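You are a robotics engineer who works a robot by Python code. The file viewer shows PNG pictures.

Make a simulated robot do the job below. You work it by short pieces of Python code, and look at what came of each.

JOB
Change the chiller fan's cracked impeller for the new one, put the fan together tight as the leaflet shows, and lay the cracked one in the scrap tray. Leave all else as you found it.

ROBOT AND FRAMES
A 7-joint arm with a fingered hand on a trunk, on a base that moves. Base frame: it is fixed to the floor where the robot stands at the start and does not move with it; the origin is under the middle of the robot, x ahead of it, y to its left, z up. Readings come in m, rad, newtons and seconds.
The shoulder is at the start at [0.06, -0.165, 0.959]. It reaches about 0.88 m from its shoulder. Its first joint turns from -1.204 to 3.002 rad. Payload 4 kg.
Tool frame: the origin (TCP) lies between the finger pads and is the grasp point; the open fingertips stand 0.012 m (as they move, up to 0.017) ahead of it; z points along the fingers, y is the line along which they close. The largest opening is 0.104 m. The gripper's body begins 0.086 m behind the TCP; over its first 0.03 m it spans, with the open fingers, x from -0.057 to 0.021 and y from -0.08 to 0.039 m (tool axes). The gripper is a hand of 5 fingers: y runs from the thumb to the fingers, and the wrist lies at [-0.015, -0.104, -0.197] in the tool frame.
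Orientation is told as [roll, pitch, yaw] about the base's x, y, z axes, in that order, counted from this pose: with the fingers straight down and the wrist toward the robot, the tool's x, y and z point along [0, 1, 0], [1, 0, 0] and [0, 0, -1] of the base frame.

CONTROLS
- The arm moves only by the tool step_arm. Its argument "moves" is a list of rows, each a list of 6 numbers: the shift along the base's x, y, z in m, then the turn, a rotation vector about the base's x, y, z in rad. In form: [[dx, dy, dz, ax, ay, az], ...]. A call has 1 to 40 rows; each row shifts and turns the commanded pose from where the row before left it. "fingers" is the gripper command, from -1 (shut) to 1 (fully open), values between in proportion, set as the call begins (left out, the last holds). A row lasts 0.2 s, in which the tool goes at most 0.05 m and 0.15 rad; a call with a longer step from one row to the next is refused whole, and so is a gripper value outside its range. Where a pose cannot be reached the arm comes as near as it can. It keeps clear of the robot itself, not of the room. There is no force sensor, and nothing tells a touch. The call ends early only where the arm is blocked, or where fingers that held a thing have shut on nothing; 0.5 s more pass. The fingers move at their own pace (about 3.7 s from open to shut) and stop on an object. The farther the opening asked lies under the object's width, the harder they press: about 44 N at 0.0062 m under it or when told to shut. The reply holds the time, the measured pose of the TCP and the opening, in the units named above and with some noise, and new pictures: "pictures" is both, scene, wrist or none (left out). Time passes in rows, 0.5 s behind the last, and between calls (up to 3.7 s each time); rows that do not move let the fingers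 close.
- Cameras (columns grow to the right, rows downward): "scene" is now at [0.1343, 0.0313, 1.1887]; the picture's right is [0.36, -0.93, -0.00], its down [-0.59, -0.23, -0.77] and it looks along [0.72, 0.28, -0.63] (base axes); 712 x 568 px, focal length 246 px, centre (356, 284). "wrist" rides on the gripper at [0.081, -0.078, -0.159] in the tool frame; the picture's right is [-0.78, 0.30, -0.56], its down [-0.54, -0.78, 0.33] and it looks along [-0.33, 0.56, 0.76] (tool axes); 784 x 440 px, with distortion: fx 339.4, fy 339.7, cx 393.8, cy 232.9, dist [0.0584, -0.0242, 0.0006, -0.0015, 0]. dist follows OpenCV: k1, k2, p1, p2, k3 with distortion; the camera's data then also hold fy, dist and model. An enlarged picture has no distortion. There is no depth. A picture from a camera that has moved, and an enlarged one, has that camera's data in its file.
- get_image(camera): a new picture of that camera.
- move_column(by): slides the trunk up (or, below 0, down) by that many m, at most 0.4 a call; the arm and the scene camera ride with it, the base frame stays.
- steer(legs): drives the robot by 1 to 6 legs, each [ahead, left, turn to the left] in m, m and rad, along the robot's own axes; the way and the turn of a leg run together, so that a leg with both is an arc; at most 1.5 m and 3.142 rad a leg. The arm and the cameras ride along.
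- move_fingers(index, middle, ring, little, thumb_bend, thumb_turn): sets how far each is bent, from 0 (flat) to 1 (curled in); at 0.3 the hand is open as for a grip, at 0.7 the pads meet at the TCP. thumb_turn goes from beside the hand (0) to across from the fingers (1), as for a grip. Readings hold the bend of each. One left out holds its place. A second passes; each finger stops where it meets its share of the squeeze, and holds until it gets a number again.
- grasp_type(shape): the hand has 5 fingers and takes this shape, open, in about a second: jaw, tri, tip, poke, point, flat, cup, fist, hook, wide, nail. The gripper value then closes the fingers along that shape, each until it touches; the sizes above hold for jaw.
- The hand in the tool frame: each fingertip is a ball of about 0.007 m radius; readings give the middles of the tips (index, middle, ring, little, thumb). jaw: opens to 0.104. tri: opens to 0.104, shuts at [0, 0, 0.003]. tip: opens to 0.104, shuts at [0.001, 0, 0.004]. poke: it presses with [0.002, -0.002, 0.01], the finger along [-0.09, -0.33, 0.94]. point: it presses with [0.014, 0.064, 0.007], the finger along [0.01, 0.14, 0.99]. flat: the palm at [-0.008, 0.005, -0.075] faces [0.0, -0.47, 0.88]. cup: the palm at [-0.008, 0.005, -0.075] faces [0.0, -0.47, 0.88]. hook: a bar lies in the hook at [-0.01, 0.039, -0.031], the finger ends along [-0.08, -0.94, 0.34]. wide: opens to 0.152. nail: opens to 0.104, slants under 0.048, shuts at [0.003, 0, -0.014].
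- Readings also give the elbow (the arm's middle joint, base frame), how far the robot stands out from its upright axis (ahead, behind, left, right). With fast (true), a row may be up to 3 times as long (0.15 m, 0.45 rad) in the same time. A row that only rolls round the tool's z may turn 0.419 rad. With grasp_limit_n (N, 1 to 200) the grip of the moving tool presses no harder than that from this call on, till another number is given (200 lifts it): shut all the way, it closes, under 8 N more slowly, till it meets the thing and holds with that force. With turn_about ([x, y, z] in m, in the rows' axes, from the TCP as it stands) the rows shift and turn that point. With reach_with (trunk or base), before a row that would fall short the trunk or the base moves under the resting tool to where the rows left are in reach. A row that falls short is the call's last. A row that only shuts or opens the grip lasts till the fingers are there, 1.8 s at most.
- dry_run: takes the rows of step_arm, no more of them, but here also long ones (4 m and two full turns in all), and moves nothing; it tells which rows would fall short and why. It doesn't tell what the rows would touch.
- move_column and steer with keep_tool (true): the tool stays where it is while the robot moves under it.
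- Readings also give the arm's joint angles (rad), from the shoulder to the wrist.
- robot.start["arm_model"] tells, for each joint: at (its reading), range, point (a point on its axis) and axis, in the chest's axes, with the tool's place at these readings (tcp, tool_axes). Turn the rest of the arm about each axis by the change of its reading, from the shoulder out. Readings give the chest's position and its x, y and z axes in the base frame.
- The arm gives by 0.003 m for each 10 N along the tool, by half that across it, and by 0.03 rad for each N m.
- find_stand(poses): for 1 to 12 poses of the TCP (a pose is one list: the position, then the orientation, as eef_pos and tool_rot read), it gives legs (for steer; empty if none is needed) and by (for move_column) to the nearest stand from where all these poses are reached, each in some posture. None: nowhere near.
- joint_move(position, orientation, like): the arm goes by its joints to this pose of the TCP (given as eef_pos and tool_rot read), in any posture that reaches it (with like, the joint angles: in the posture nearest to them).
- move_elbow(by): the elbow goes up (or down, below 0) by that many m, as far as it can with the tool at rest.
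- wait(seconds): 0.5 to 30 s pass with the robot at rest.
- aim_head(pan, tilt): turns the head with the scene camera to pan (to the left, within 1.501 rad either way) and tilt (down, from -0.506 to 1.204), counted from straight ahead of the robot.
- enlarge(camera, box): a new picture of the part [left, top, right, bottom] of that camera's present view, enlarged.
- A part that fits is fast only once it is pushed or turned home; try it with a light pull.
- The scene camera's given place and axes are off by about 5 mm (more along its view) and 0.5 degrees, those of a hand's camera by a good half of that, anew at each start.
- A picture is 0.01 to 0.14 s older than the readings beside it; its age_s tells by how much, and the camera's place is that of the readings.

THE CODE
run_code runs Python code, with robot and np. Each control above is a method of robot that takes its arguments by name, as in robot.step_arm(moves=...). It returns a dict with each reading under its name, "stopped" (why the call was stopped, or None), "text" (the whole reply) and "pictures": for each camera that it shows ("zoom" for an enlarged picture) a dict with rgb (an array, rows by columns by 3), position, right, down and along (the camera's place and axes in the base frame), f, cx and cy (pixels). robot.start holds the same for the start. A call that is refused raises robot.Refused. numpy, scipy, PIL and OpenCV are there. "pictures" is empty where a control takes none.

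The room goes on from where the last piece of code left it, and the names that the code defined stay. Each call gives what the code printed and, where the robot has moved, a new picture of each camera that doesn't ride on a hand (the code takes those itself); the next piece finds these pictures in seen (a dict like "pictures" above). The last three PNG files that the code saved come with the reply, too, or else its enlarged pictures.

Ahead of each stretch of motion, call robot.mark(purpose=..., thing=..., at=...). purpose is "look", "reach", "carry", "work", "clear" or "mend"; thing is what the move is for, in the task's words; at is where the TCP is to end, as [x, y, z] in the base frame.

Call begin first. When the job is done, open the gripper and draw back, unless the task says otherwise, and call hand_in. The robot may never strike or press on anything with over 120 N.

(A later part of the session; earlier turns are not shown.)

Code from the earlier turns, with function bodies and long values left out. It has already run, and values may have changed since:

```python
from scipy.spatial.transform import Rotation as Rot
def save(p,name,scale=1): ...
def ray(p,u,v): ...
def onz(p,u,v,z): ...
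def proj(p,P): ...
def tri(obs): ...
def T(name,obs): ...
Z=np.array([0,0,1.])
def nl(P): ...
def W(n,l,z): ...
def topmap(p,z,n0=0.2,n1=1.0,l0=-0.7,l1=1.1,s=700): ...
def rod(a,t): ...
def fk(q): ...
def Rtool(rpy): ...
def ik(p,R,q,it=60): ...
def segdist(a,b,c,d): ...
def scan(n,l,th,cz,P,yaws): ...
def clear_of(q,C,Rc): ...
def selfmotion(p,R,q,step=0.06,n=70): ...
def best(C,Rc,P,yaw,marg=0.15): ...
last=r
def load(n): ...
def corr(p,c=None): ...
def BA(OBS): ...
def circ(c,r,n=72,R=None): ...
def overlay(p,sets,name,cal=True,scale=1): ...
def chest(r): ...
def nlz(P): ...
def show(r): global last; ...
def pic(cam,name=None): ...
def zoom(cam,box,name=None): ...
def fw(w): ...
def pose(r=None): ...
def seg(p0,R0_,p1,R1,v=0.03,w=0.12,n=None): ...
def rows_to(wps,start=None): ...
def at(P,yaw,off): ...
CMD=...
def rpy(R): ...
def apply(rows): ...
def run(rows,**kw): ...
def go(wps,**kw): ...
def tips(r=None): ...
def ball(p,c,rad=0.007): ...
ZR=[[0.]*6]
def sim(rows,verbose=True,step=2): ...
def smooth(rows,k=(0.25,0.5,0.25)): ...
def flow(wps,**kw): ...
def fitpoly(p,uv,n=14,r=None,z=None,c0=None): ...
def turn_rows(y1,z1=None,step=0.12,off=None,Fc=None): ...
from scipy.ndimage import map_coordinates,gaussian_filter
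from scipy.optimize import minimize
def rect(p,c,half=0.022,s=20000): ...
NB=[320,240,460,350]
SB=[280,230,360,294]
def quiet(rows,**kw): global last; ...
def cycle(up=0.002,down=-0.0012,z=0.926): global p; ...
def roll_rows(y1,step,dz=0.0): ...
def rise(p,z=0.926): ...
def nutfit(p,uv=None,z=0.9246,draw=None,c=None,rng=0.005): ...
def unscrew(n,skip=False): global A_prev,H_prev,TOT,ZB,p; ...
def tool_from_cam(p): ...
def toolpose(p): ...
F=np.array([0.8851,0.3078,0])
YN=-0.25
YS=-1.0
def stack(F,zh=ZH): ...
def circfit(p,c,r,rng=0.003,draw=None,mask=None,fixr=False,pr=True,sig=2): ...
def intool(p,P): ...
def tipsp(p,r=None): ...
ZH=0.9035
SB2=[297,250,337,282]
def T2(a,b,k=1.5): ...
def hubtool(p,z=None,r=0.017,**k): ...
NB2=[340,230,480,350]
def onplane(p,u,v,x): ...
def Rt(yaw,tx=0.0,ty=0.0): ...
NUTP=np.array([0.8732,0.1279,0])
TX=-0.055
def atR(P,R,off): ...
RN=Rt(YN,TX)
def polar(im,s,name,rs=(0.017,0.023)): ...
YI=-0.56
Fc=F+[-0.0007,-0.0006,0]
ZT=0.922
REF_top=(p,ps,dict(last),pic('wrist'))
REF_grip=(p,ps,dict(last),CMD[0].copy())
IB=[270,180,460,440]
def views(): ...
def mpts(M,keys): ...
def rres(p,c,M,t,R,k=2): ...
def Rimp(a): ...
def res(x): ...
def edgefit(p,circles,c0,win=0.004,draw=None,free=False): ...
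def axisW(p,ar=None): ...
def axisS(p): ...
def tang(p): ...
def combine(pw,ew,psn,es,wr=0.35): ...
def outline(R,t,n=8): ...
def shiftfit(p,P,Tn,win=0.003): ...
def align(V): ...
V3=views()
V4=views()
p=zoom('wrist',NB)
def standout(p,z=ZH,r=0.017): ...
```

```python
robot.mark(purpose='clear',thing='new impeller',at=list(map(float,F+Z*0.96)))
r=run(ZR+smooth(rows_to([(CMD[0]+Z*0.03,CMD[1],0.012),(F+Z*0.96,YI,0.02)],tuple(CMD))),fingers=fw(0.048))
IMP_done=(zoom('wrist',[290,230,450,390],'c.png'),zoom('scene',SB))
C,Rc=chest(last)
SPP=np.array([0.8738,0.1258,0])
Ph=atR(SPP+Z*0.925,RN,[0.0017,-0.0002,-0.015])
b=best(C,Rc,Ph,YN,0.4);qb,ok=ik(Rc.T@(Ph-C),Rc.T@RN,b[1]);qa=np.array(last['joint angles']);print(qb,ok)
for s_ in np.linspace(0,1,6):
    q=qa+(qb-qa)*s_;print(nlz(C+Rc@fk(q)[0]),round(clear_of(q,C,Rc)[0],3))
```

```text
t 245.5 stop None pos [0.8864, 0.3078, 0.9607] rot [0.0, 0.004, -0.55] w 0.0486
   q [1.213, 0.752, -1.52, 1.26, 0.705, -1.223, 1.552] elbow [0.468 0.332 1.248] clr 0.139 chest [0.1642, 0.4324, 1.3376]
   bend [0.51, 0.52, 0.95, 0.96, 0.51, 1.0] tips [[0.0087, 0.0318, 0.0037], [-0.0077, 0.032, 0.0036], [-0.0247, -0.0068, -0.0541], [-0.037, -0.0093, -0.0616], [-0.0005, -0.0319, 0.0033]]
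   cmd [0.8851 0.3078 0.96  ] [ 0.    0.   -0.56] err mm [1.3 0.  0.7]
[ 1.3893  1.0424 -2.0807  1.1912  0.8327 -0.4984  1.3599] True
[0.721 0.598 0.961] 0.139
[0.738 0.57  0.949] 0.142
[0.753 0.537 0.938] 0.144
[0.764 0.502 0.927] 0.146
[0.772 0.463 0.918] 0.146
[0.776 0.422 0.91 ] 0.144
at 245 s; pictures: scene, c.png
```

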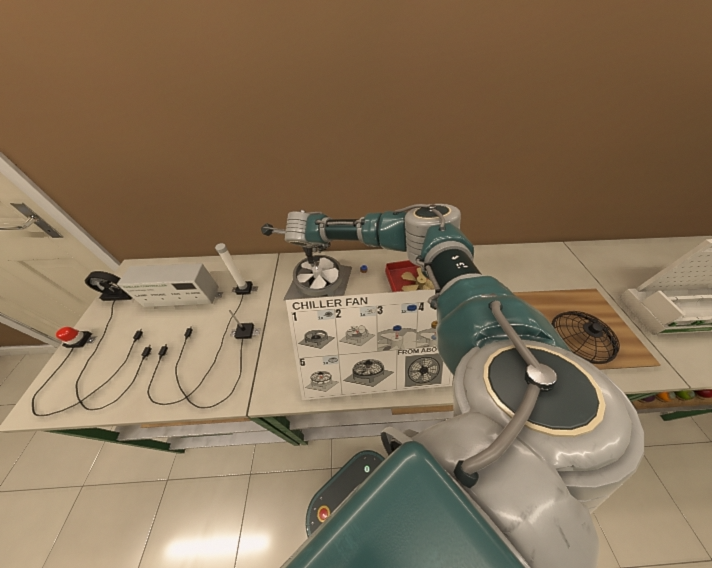

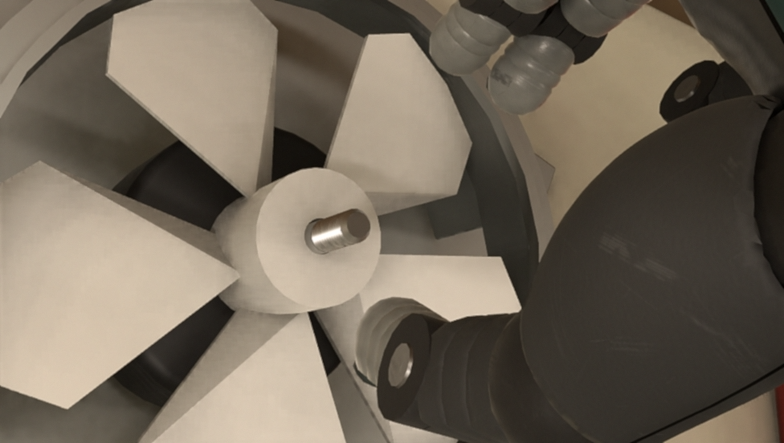

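```python
OFS=np.array([0.0019,-0.0003,-0.015])
Ph=atR(SPP+Z*0.94,RN,OFS);qb,ok=ik(Rc.T@(Ph-C),Rc.T@RN,qb+[0.03,0,-0.06,0,0,0,0])
robot.mark(purpose='reach',thing='blue spacer',at=list(map(float,atR(SPP+Z*0.844,RN,OFS))))
r=show(robot.joint_move(position=list(map(float,Ph)),orientation=list(map(float,rpy(RN))),like=list(map(float,qb))));CMD[0]=Ph.copy();CMD[1]=RN.copy()
r=show(robot.grasp_type(shape='nail'))
r=go([(atR(SPP+Z*0.858-[0.0008,0.0003,0],RN,OFS),RN,0.0075)],fingers=fw(0.029))
p=zoom('wrist',NB2);save(p,'a.png',1.5)
c,c2,_,_=nutfit(p,c=NUTP+Z*0.838,rng=0.003);a,a2=circfit(p,SPP+Z*0.844,0.012);print(intool(p,a),intool(p,a2),toolpose(p)[0])
```

```text
t 247.1 stop None pos [0.875, 0.1231, 0.9248] rot [-0.002, -0.054, -0.248] w 0.0486
   q [1.393, 1.075, -2.026, 1.227, 0.848, -0.539, 1.304] elbow [0.45  0.229 1.3  ] clr 0.150 chest [0.1645, 0.431, 1.3382]
   bend [0.51, 0.52, 0.95, 0.96, 0.51, 1.0] tips [[0.0087, 0.0318, 0.0037], [-0.0077, 0.032, 0.0036], [-0.0247, -0.0068, -0.0541], [-0.037, -0.0093, -0.0616], [-0.0005, -0.0319, 0.0033]]
t 248.0 stop None pos [0.8748, 0.123, 0.925] rot [0.001, -0.055, -0.251] w 0.0916
   q [1.393, 1.075, -2.025, 1.229, 0.846, -0.541, 1.306] elbow [0.45  0.229 1.3  ] clr 0.150 chest [0.1643, 0.4308, 1.3382]
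   bend [0.31, 0.91, 0.95, 0.96, 0.34, 0.98] tips [[0.0004, 0.058, 0.0024], [-0.0093, -0.0039, -0.0442], [-0.0247, -0.0068, -0.0541], [-0.037, -0.0093, -0.0616], [0.001, -0.06, 0.0008]]
t 250.6 stop None pos [0.8752, 0.1237, 0.8422] rot [0.002, -0.052, -0.251] w 0.0285
   q [1.171, 0.939, -1.967, 1.002, 0.747, -0.403, 1.428] elbow [0.456 0.267 1.247] clr 0.104 chest [0.1646, 0.4309, 1.3382]
   bend [0.7, 0.93, 0.95, 0.96, 0.5, 1.0] tips [[0.0024, 0.0218, -0.0139], [-0.0089, -0.004, -0.0469], [-0.0247, -0.0068, -0.0541], [-0.0361, -0.0083, -0.0617], [0.0023, -0.0231, -0.0148]]
   cmd [0.8736 0.1234 0.843 ] [ 0.    -0.055 -0.25 ] err mm [ 1.6  0.3 -0.8]
nut at [0.8732 0.1287 0.838 ] by size [0.8731 0.1288 0.8381] angle 0.314
circle at [0.8742 0.1268 0.844 ] r 0.01201 by size [0.8741 0.1269 0.8442]
[ 0.0031 -0.0007 -0.0016] [ 0.0032 -0.0008 -0.0018] [0.8742 0.1236 0.8425]
at 251 s; pictures: scene, a.png
```

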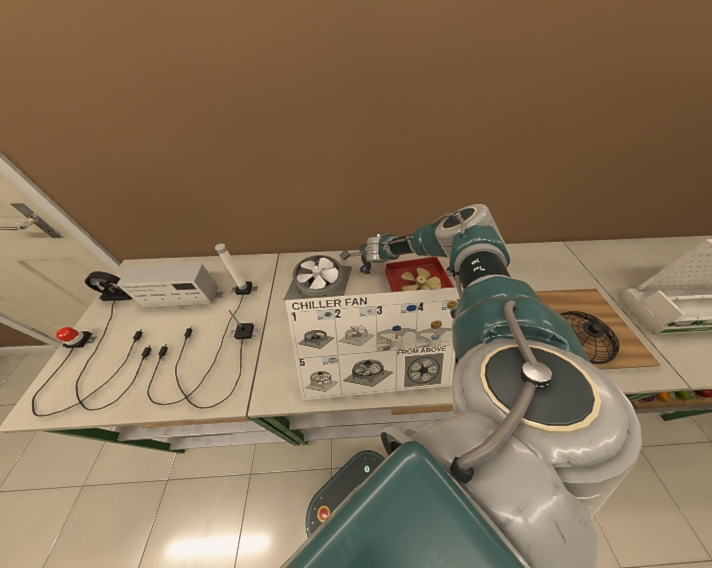

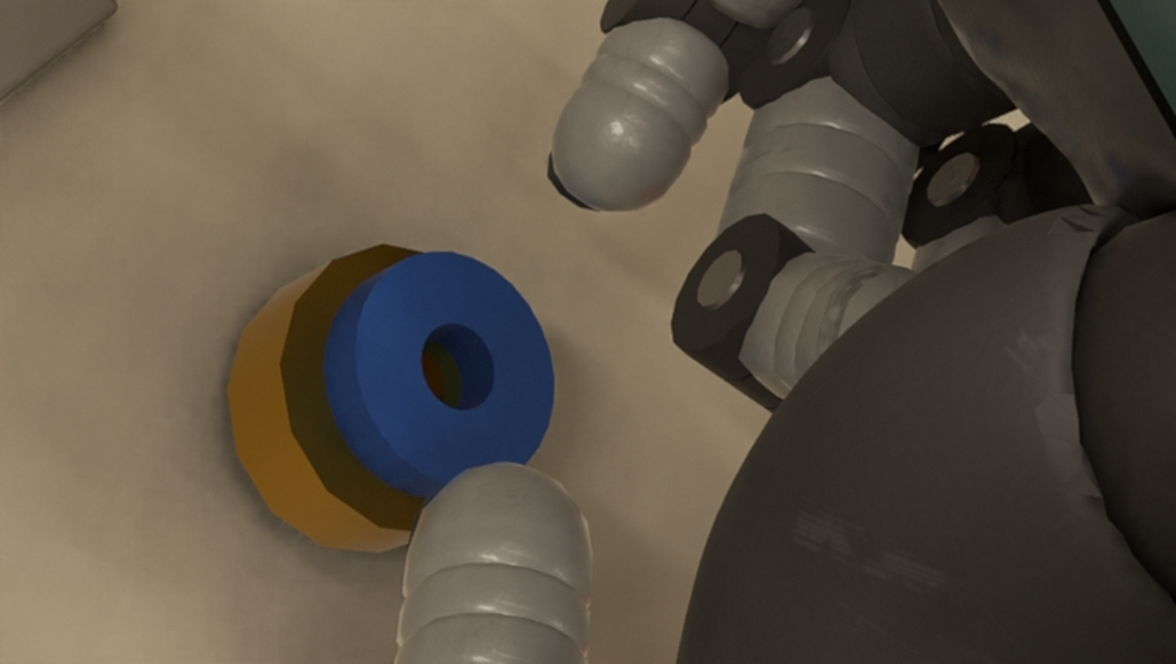

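```python
d=CMD[1]@((intool(p,a)+intool(p,a2))/2-[0.0023,-0.0003,-0.015]);print(d)
r=run([[d[0],d[1],d[2]*0.35,0,0,0],[0,0,d[2]*0.35,0,0,0],[0,0,d[2]*0.2,0,0,0],[0,0,d[2]*0.1,0,0,0]])
p=zoom('wrist',NB2);save(p,'a.png',1.5)
c,c2,_,_=nutfit(p,c=NUTP+Z*0.838,rng=0.003);a,a2=circfit(p,SPP+Z*0.844,0.012);print(intool(p,a),intool(p,a2),intool(p,c2),toolpose(p)[0])
```

```text
[ 0.0005  0.0008 -0.0133]
t 251.9 stop None pos [0.8752, 0.1237, 0.8283] rot [0.002, -0.052, -0.251] w 0.0285
   q [1.152, 0.899, -1.998, 0.941, 0.747, -0.365, 1.463] elbow [0.456 0.277 1.238] clr 0.097 chest [0.1644, 0.4311, 1.3383]
   bend [0.7, 0.93, 0.95, 0.96, 0.5, 1.0] tips [[0.0024, 0.0218, -0.0139], [-0.0089, -0.004, -0.0469], [-0.0247, -0.0068, -0.0541], [-0.0361, -0.0083, -0.0617], [0.0023, -0.0231, -0.0148]]
   cmd [0.8741 0.1241 0.8297] [ 0.    -0.055 -0.25 ] err mm [ 1.1 -0.4 -1.4]
nut at [0.874  0.1286 0.838 ] by size [0.874  0.1286 0.838 ] angle 0.326
circle at [0.875  0.1266 0.844 ] r 0.01207 by size [0.8747 0.1271 0.8448]
[ 0.0021 -0.0008 -0.0166] [ 0.0025 -0.0012 -0.0174] [ 0.0038 -0.0026 -0.0107] [0.8761 0.1242 0.8275]
at 252 s; pictures: scene, a.png
```

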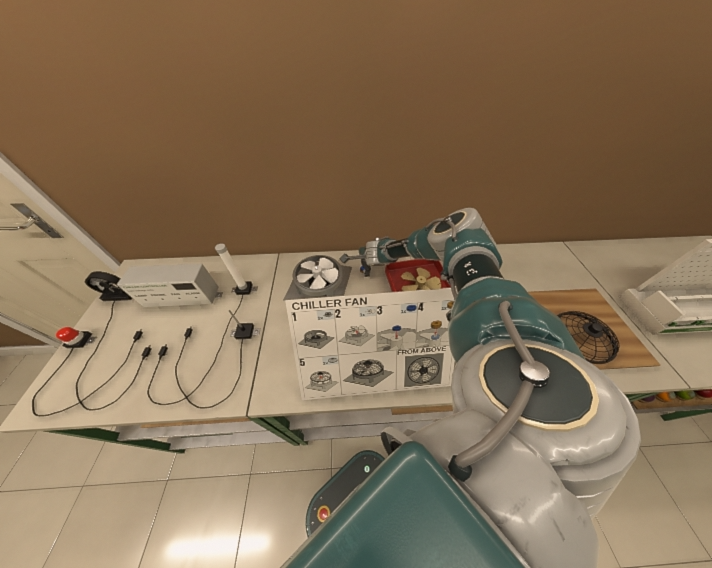

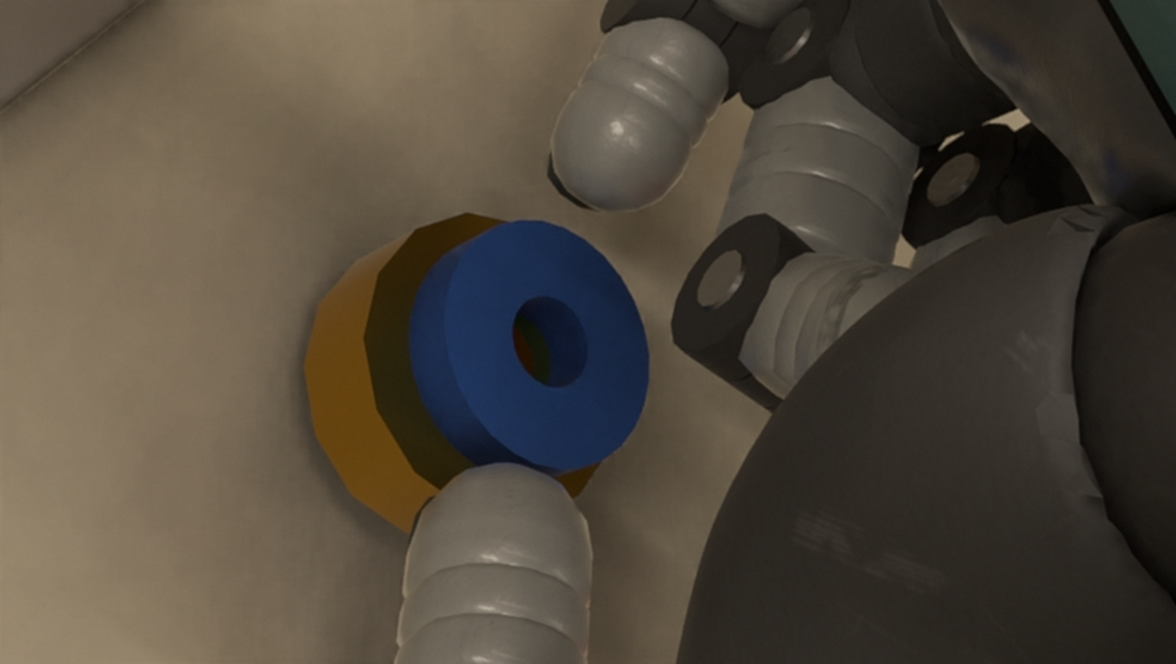

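```python
r=run([[0,0,0.0015,0,0,0]])
r=run(ZR,fingers=-1,grasp_limit_n=5)
p=zoom('wrist',NB2);save(p,'a.png',1.5)
c,c2,_,_=nutfit(p,c=NUTP+Z*0.838,rng=0.003);a,a2=circfit(p,SPP+Z*0.844,0.012);print(intool(p,a),intool(p,a2),intool(p,c2),toolpose(p)[0])
```

```text
t 252.8 stop None pos [0.8743, 0.1242, 0.8316] rot [0.002, -0.052, -0.251] w 0.0285
   q [1.155, 0.906, -1.995, 0.953, 0.74, -0.372, 1.466] elbow [0.456 0.275 1.241] clr 0.098 chest [0.1644, 0.431, 1.3383]
   bend [0.7, 0.93, 0.95, 0.96, 0.5, 1.0] tips [[0.0024, 0.0218, -0.0139], [-0.0089, -0.004, -0.0469], [-0.0247, -0.0068, -0.0541], [-0.0361, -0.0083, -0.0617], [0.0023, -0.0231, -0.0148]]
   cmd [0.8741 0.1241 0.8312] [ 0.    -0.055 -0.25 ] err mm [0.2 0.1 0.4]
t 254.2 stop None pos [0.873, 0.1239, 0.8307] rot [0.0, -0.054, -0.25] w 0.017
   q [1.157, 0.908, -1.993, 0.958, 0.737, -0.375, 1.468] elbow [0.455 0.275 1.24 ] clr 0.098 chest [0.1639, 0.4313, 1.3382]
   bend [0.73, 0.96, 0.98, 0.99, 0.5, 1.0] tips [[0.0027, 0.0152, -0.0131], [-0.0092, -0.0042, -0.0512], [-0.0241, -0.007, -0.0593], [-0.0362, -0.0076, -0.0657], [0.0028, -0.0174, -0.0149]]
   cmd [0.8741 0.1241 0.8312] [ 0.    -0.055 -0.25 ] err mm [-1.1 -0.2 -0.5]
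nut at [0.8725 0.1284 0.838 ] by size [0.8722 0.1287 0.8386] angle 0.311
circle at [0.8725 0.1272 0.844 ] r 0.01196 by size [0.8727 0.1269 0.8435]
[ 0.0018 -0.0001 -0.0125] [ 0.0015  0.0001 -0.0121] [ 0.0032 -0.001  -0.0071] [0.8728 0.1253 0.8315]
at 254 s; pictures: scene, a.png
```

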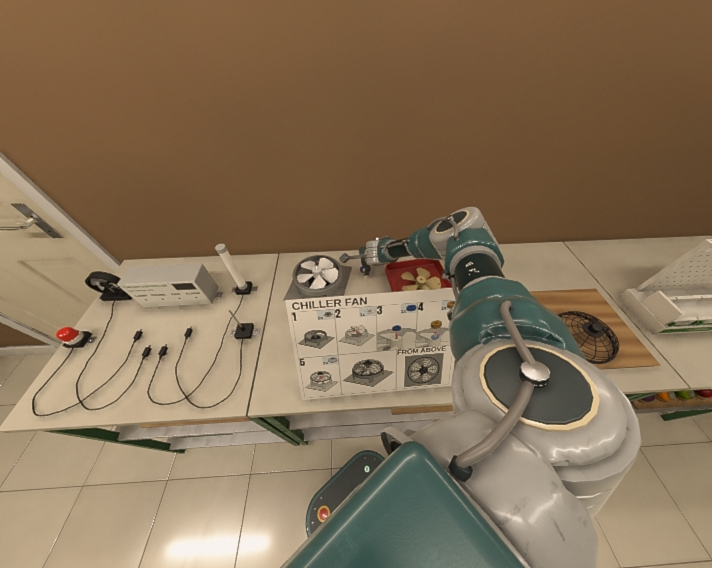

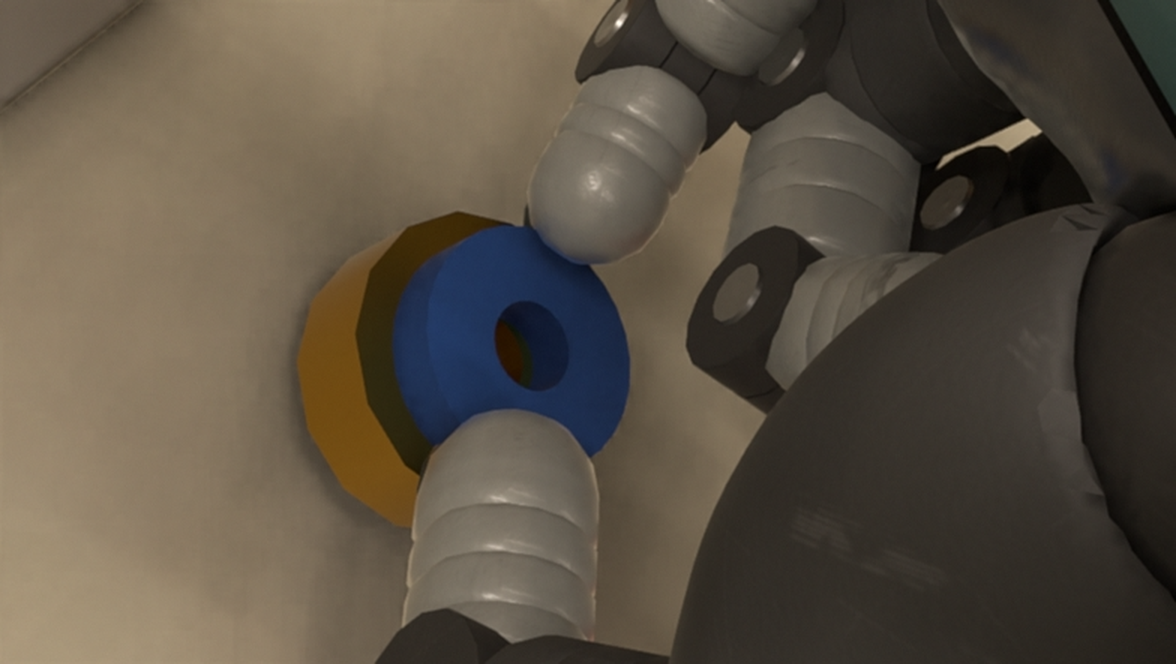

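```python
robot.mark(purpose='carry',thing='blue spacer',at=list(map(float,F+Z*0.896)))
r=run([[0,0,0.004,0,0,0],[0,0,0.006,0,0,0]])
p=zoom('wrist',NB2);save(p,'a.png',1.5)
a,a2=circfit(p,SPP+Z*0.854,0.012);print(intool(p,a),intool(p,a2),toolpose(p)[0])
```

```text
t 255.0 stop None pos [0.8729, 0.124, 0.8403] rot [0.0, -0.052, -0.25] w 0.0161
   q [1.178, 0.929, -1.993, 0.993, 0.742, -0.394, 1.452] elbow [0.457 0.267 1.25 ] clr 0.103 chest [0.1642, 0.4311, 1.3381]
   bend [0.73, 1.0, 1.0, 1.0, 0.5, 1.0] tips [[0.0027, 0.0152, -0.0131], [-0.0099, -0.0039, -0.0573], [-0.0252, -0.0064, -0.064], [-0.0355, -0.0059, -0.0686], [0.0028, -0.0174, -0.0149]]
   cmd [0.8741 0.1241 0.8412] [ 0.    -0.055 -0.25 ] err mm [-1.2 -0.1 -0.9]
circle at [0.8736 0.1259 0.854 ] r 0.01227 by size [0.8723 0.1281 0.8572]
[ 0.0021 -0.0003 -0.0124] [ 0.0038 -0.002  -0.0157] [0.874  0.1237 0.8416]
at 255 s; pictures: scene, a.png
```

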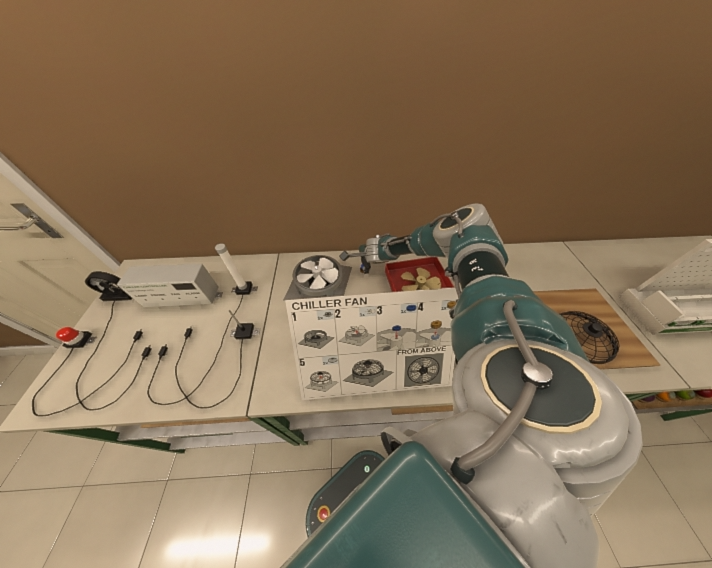

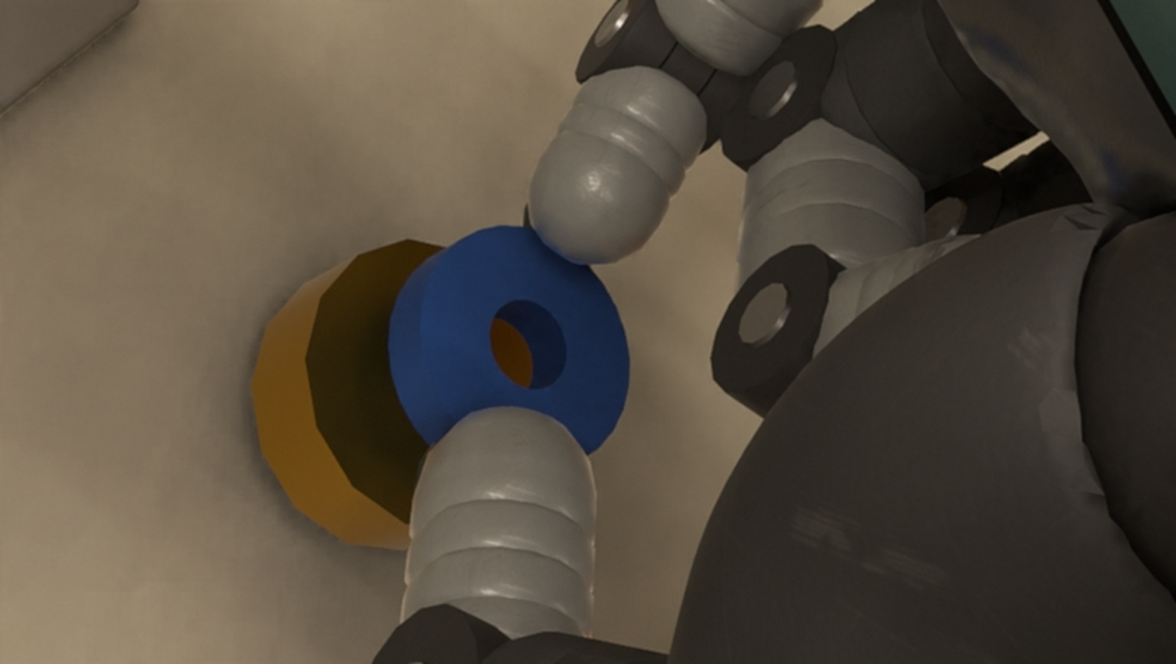

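```python
RS=Rt(YS,TX);SPT=np.array([0.0023,-0.0003,-0.0132])
wps=[(CMD[0]+Z*0.03,RN,0.015),(atR(NUTP+Z*0.925,RN,SPT),Rt(-0.33,TX),0.025,0.1),(W(0.735,0.555,0.945),Rt(-0.85,TX),0.028,0.11),(atR(Fc+Z*0.955,RS,SPT),RS,0.018,0.08),(atR(Fc+Z*0.938,RS,SPT),RS,0.008)]
r=flow(wps)
p=zoom('wrist',NB2);save(p,'a.png',1.5);ps=zoom('scene',SB2);save(ps,'b.png',1.5)
print(hubtool(p),hubtool(p,0.938,0.012),toolpose(p)[0])
```

```text
t 260.0 stop None pos [0.8815, 0.3041, 0.924] rot [-0.005, -0.052, -1.001] w 0.0163
   q [1.328, 0.548, -1.862, 1.019, 0.899, -1.335, 2.012] elbow [0.472 0.406 1.259] clr 0.133 chest [0.1649, 0.4336, 1.3393]
   bend [0.73, 0.99, 1.0, 1.0, 0.5, 1.0] tips [[0.0027, 0.0152, -0.0131], [-0.0089, -0.0028, -0.0568], [-0.0249, -0.0053, -0.0641], [-0.0355, -0.0059, -0.0686], [0.0022, -0.0189, -0.0135]]
   cmd [0.883  0.3051 0.9248] [ 0.    -0.055 -1.   ] err mm [-1.5 -1.  -0.8]
(array([ 0.0037, -0.0033,  0.0211]), array([ 0.0039, -0.0035,  0.0205])) (array([ 0.0019, -0.0009, -0.0133]), array([ 0.0026, -0.0015, -0.0145])) [0.884  0.3039 0.9248]
at 260 s; pictures: scene, a.png, b.png
```

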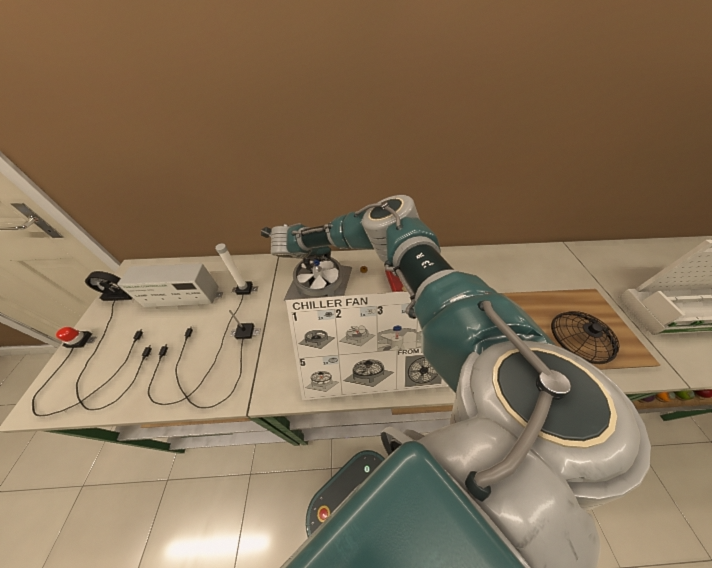

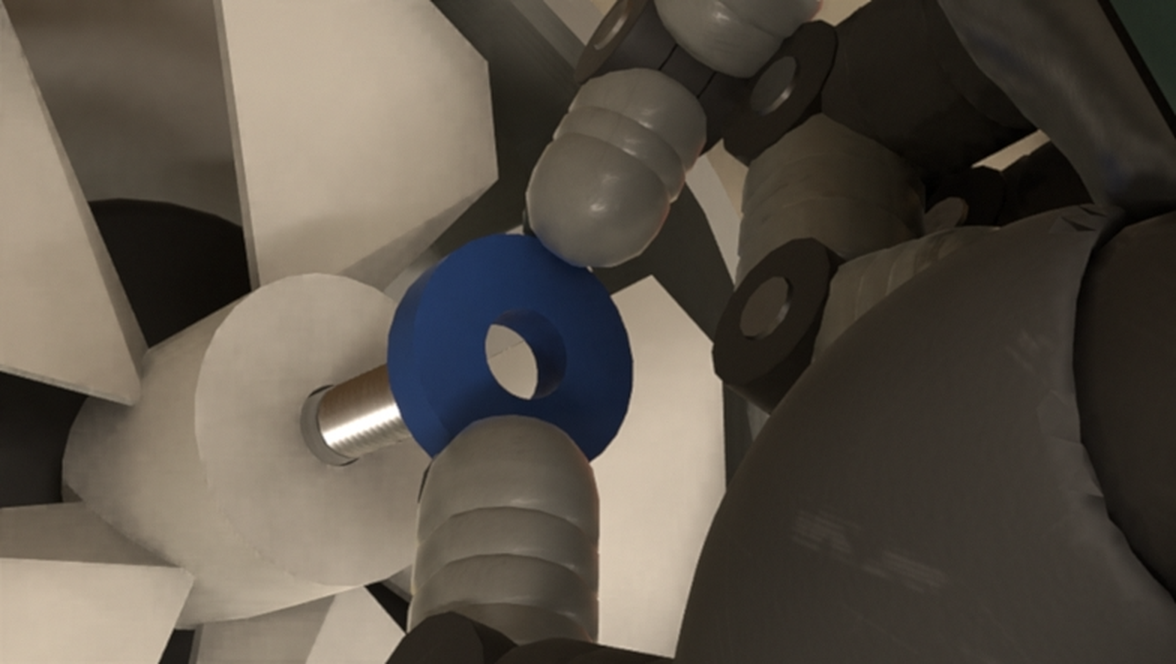

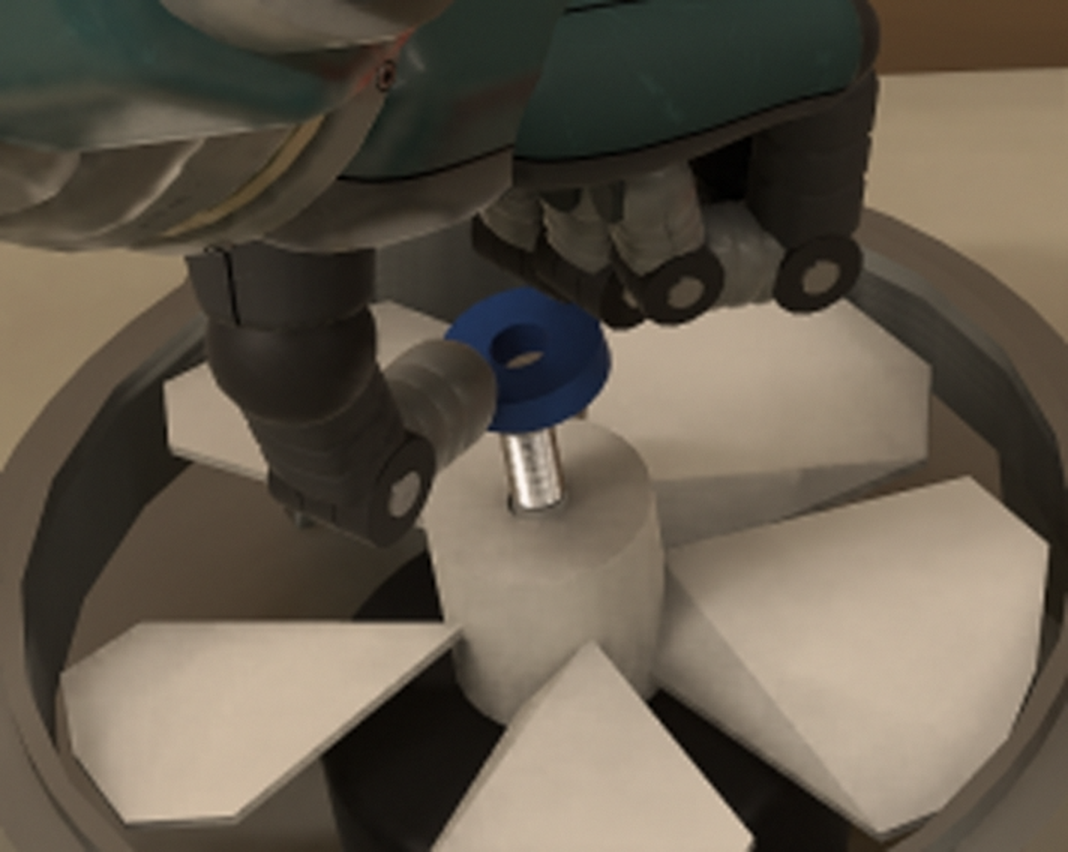

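```python
def ringfit(pics,c0,ro=0.012,ri=0.0045,h=0.006,a0=(0,0),draw=None,shift=None):
    data=[]
    for p_ in pics:
        q=corr(p_);f=np.log(gaussian_filter(p_['rgb'].astype(float),(1.2,1.2,0))+12);data.append((q,f))
    ang=np.linspace(0,2*np.pi,90,endpoint=False);D=np.stack([np.cos(ang),np.sin(ang),0*ang],1)
    def pts(x,q,i):
        R=Rot.from_rotvec([x[3]*0.05,x[4]*0.05,0]).as_matrix();c=c0+x[:3]*1e-3+(0 if shift is None else shift[i])
        v=q['position']-c0;v=v[:2]/np.linalg.norm(v[:2]);s_=D[:,:2]@v
        L_=[(D*ro,D),(D[::2]*ri,D[::2]),(D[s_>0.15]*ro-Z*h,D[s_>0.15])]
        if h<0.01:L_.append((D[s_<-0.55]*ri-Z*h,D[s_<-0.55]))
        return np.vstack([l[0] for l in L_])@R.T+c,np.cross(Z,np.vstack([l[1] for l in L_]))@R.T
    def sc(x,e):
        tot=0
        for i,(q,f) in enumerate(data):
            P,Tn=pts(x,q,i);uv=proj(q,P);t=proj(q,P+Tn*1e-4)-uv;t/=np.linalg.norm(t,axis=1)[:,None];n=np.c_[-t[:,1],t[:,0]];A=uv+e*n;B=uv-e*n
            g=np.stack([map_coordinates(f[...,k],[A[:,1],A[:,0]],order=1)-map_coordinates(f[...,k],[B[:,1],B[:,0]],order=1) for k in range(3)],1)
            tot+=np.sqrt(np.clip(np.linalg.norm(g,axis=1),0,1)).mean()
        return -tot
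    x=np.r_[0,0,0,np.array(a0)/0.05]
    for e,st in ((3,0.5),(1.5,0.3),(1,0.15)):x=minimize(sc,x,args=(e,),method='Nelder-Mead',options=dict(initial_simplex=x+np.vstack([np.zeros(5),np.eye(5)*st]),xatol=0.01,fatol=1e-5)).x
    if draw:
        for i,p_ in enumerate(pics):overlay(p_,[pts(x,data[i][0],i)[0]],draw[i],scale=2)
    return c0+x[:3]*1e-3,x[3:]*0.05
hw,_=circfit(p,F+Z*ZH,0.017,pr=False,fixr=True);hs_,_=circfit(ps,F+Z*ZH,0.017,pr=False,fixr=True);print(hw,hs_)
pw=zoom('wrist',IB);psw=zoom('scene',SB);aw,as_=axisW(pw),axisS(psw);print('axis',aw,as_)
def shifted(p_,d):
    q=corr(p_);q['position']=q['position']-d;return q
X,e=tri([(corr(p),527/1.5,354/1.5),(shifted(ps,as_-aw),516/1.5,345/1.5)]);print(X,e)
c,a=ringfit([p,ps],X,a0=(-0.15,0.05),draw=('a.png','b.png'),shift=[0,as_-aw]);print(c,a,'tool axes',CMD[1].T@np.r_[a,0],intool(p,c))
up=Rot.from_rotvec(np.r_[a,0]).as_matrix()[:,2];print('bottom - axis',c-0.006*up-aw,'- hub',c-0.006*up-hw)
```

```text
[0.8858 0.3078 0.9035] [0.8843 0.3085 0.9035]
axis [0.8867 0.3083 0.    ] [0.8849 0.308  0.    ]
[0.8845 0.3075 0.9379] [0.0004500801075082796, 0.00045008010750844046]
[0.8847 0.3068 0.9375] [-0.1095  0.0704] tool axes [-0.0541 -0.1182 -0.0065] [ 0.0022 -0.0014 -0.0128]
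bottom - axis [-0.0024 -0.0021  0.9316] - hub [-0.0015 -0.0016  0.0281]
at 260 s; pictures: a.png, b.png
```

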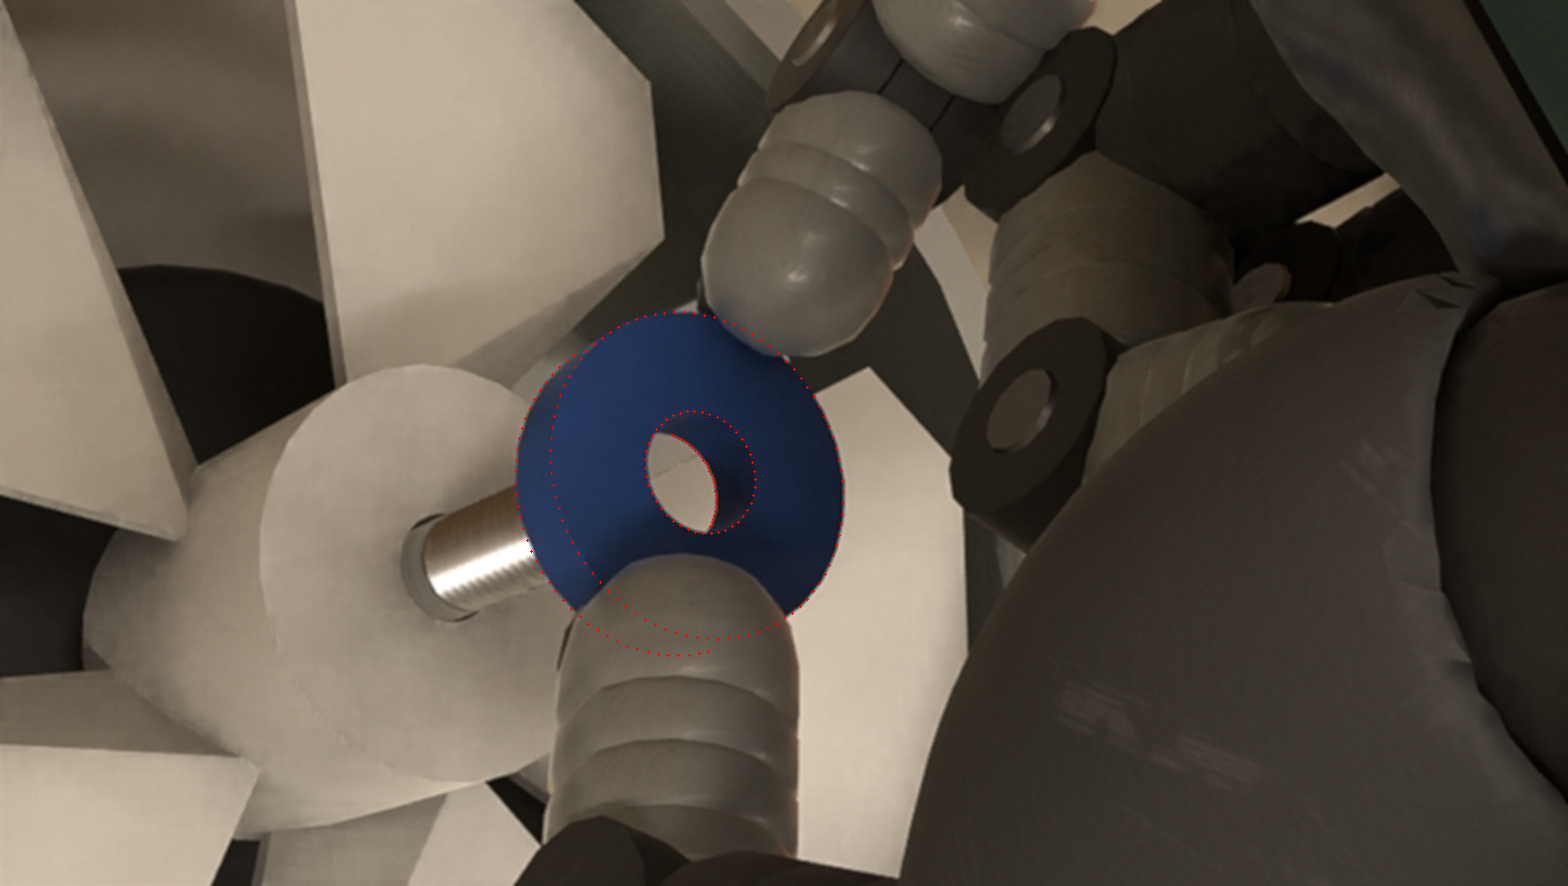

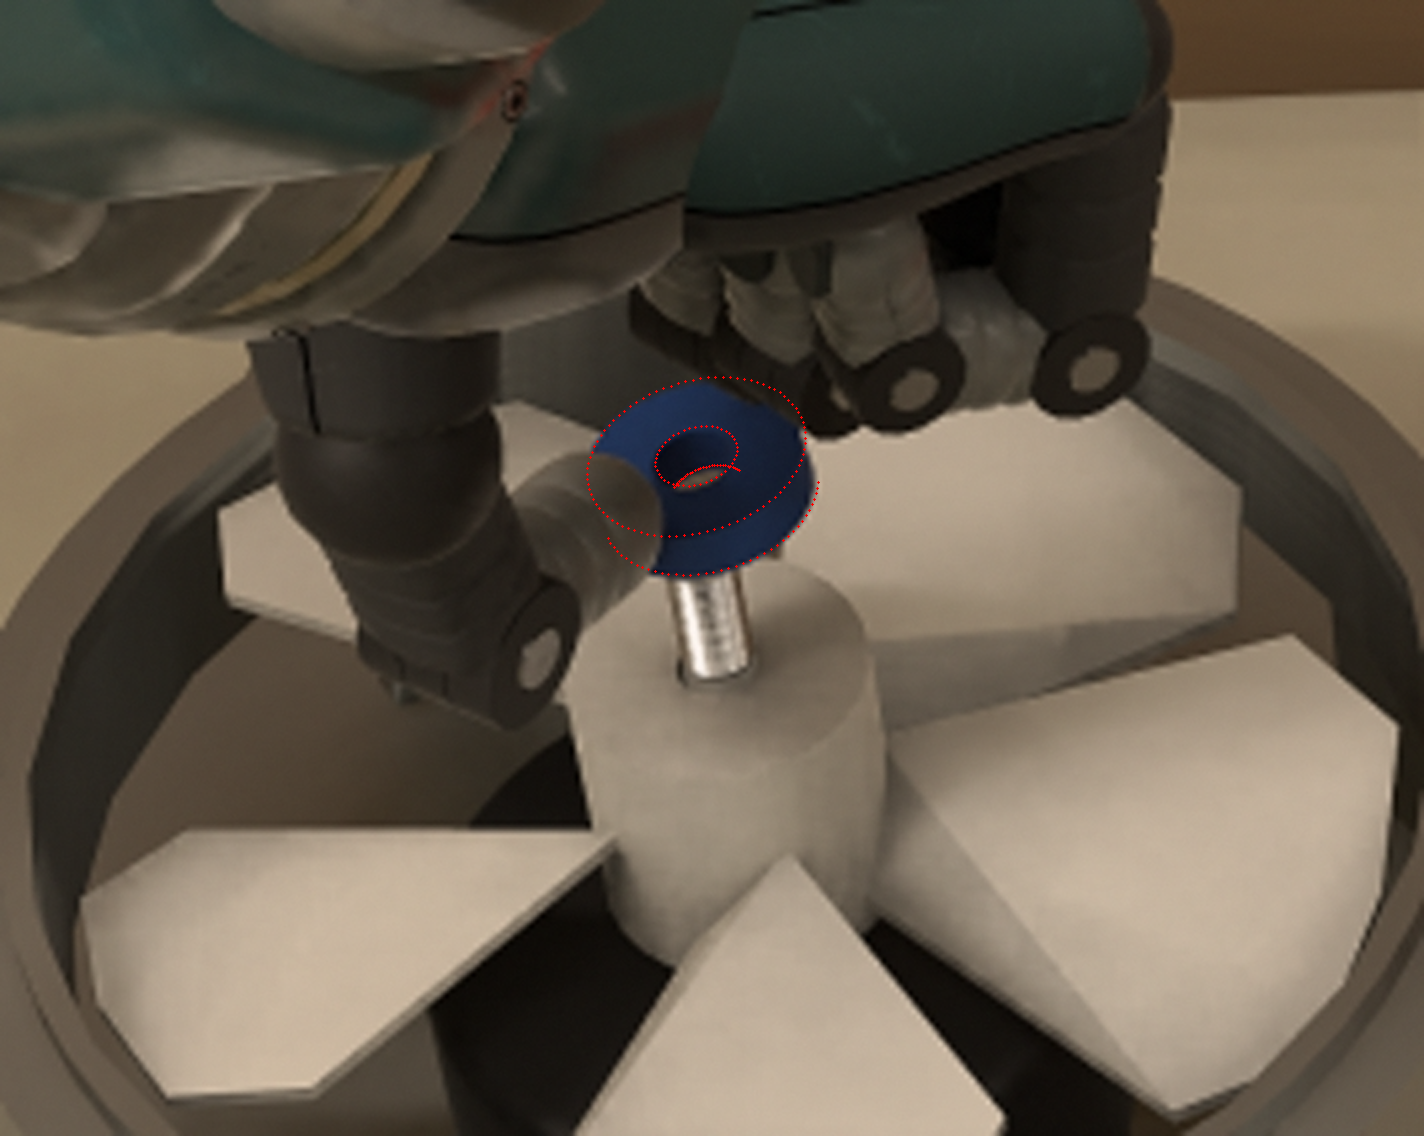

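```python
SBT=intool(p,c-0.006*up);UPT=toolpose(p)[1].T@up
R1=Rot.from_rotvec(-0.8*np.r_[a,0]).as_matrix()@CMD[1]
Pb=CMD[0]+CMD[1]@SBT+[0.0019,0.0013,0]
r=go([(Pb-Z*0.003-R1@SBT,R1,0.003,0.03),(Pb-Z*0.007-R1@SBT,R1,0.002)])
def spalign(draw=('a.png','b.png')):
    global p,ps
    p=zoom('wrist',NB2);ps=zoom('scene',SB2);pw=zoom('wrist',IB);psw=zoom('scene',SB);aw,as_=axisW(pw),axisS(psw)
    hw,_=circfit(p,F+Z*ZH,0.017,pr=False,fixr=True);hs_,_=circfit(ps,F+Z*ZH,0.017,pr=False,fixr=True)
    tp,tR=toolpose(p);u=tR@UPT;c0=tp+tR@SBT+0.006*u
    c,a=ringfit([p],c0,a0=(-u[1],u[0]),draw=draw[:1]);up=Rot.from_rotvec(np.r_[a,0]).as_matrix()[:,2]
    o=corr(p)['position'];c=o+(c-o)*(c0[2]-o[2])/(c[2]-o[2])
    cs,_=ringfit([ps],c+as_-aw,a0=a,draw=draw[1:])
    e1=combine(p,c-0.006*up-aw,ps,cs-0.006*up-as_);e2=combine(p,c-0.006*up-hw,ps,cs-0.006*up-hs_)
    print('tilt',a,'top z',c[2],'off axis',e1*1e3,'off hub',e2*1e3,'in hand',intool(p,c));return (e1+e2)/2
e=spalign()
```

```text
t 261.7 stop None pos [0.8849, 0.3062, 0.9167] rot [0.095, -0.011, -1.003] w 0.0163
   q [1.307, 0.602, -1.84, 1.086, 0.86, -1.258, 2.094] elbow [0.471 0.384 1.259] clr 0.128 chest [0.1649, 0.4335, 1.3393]
   bend [0.73, 0.99, 1.0, 1.0, 0.5, 1.0] tips [[0.0027, 0.0152, -0.0131], [-0.0089, -0.0028, -0.0568], [-0.0249, -0.0053, -0.0641], [-0.0355, -0.0059, -0.0686], [0.0022, -0.0189, -0.0135]]
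   cmd [0.8853 0.307  0.9177] [ 0.0947 -0.0116 -1.0032] err mm [-0.4 -0.8 -1. ]
tilt [-0.022  0.01 ] top z 0.9301758084771186 off axis [-1.1594  0.2795  0.    ] off hub [-0.2962 -0.0991  0.    ] in hand [ 0.0022 -0.0013 -0.0128]
at 262 s; pictures: scene, a.png, b.png
```

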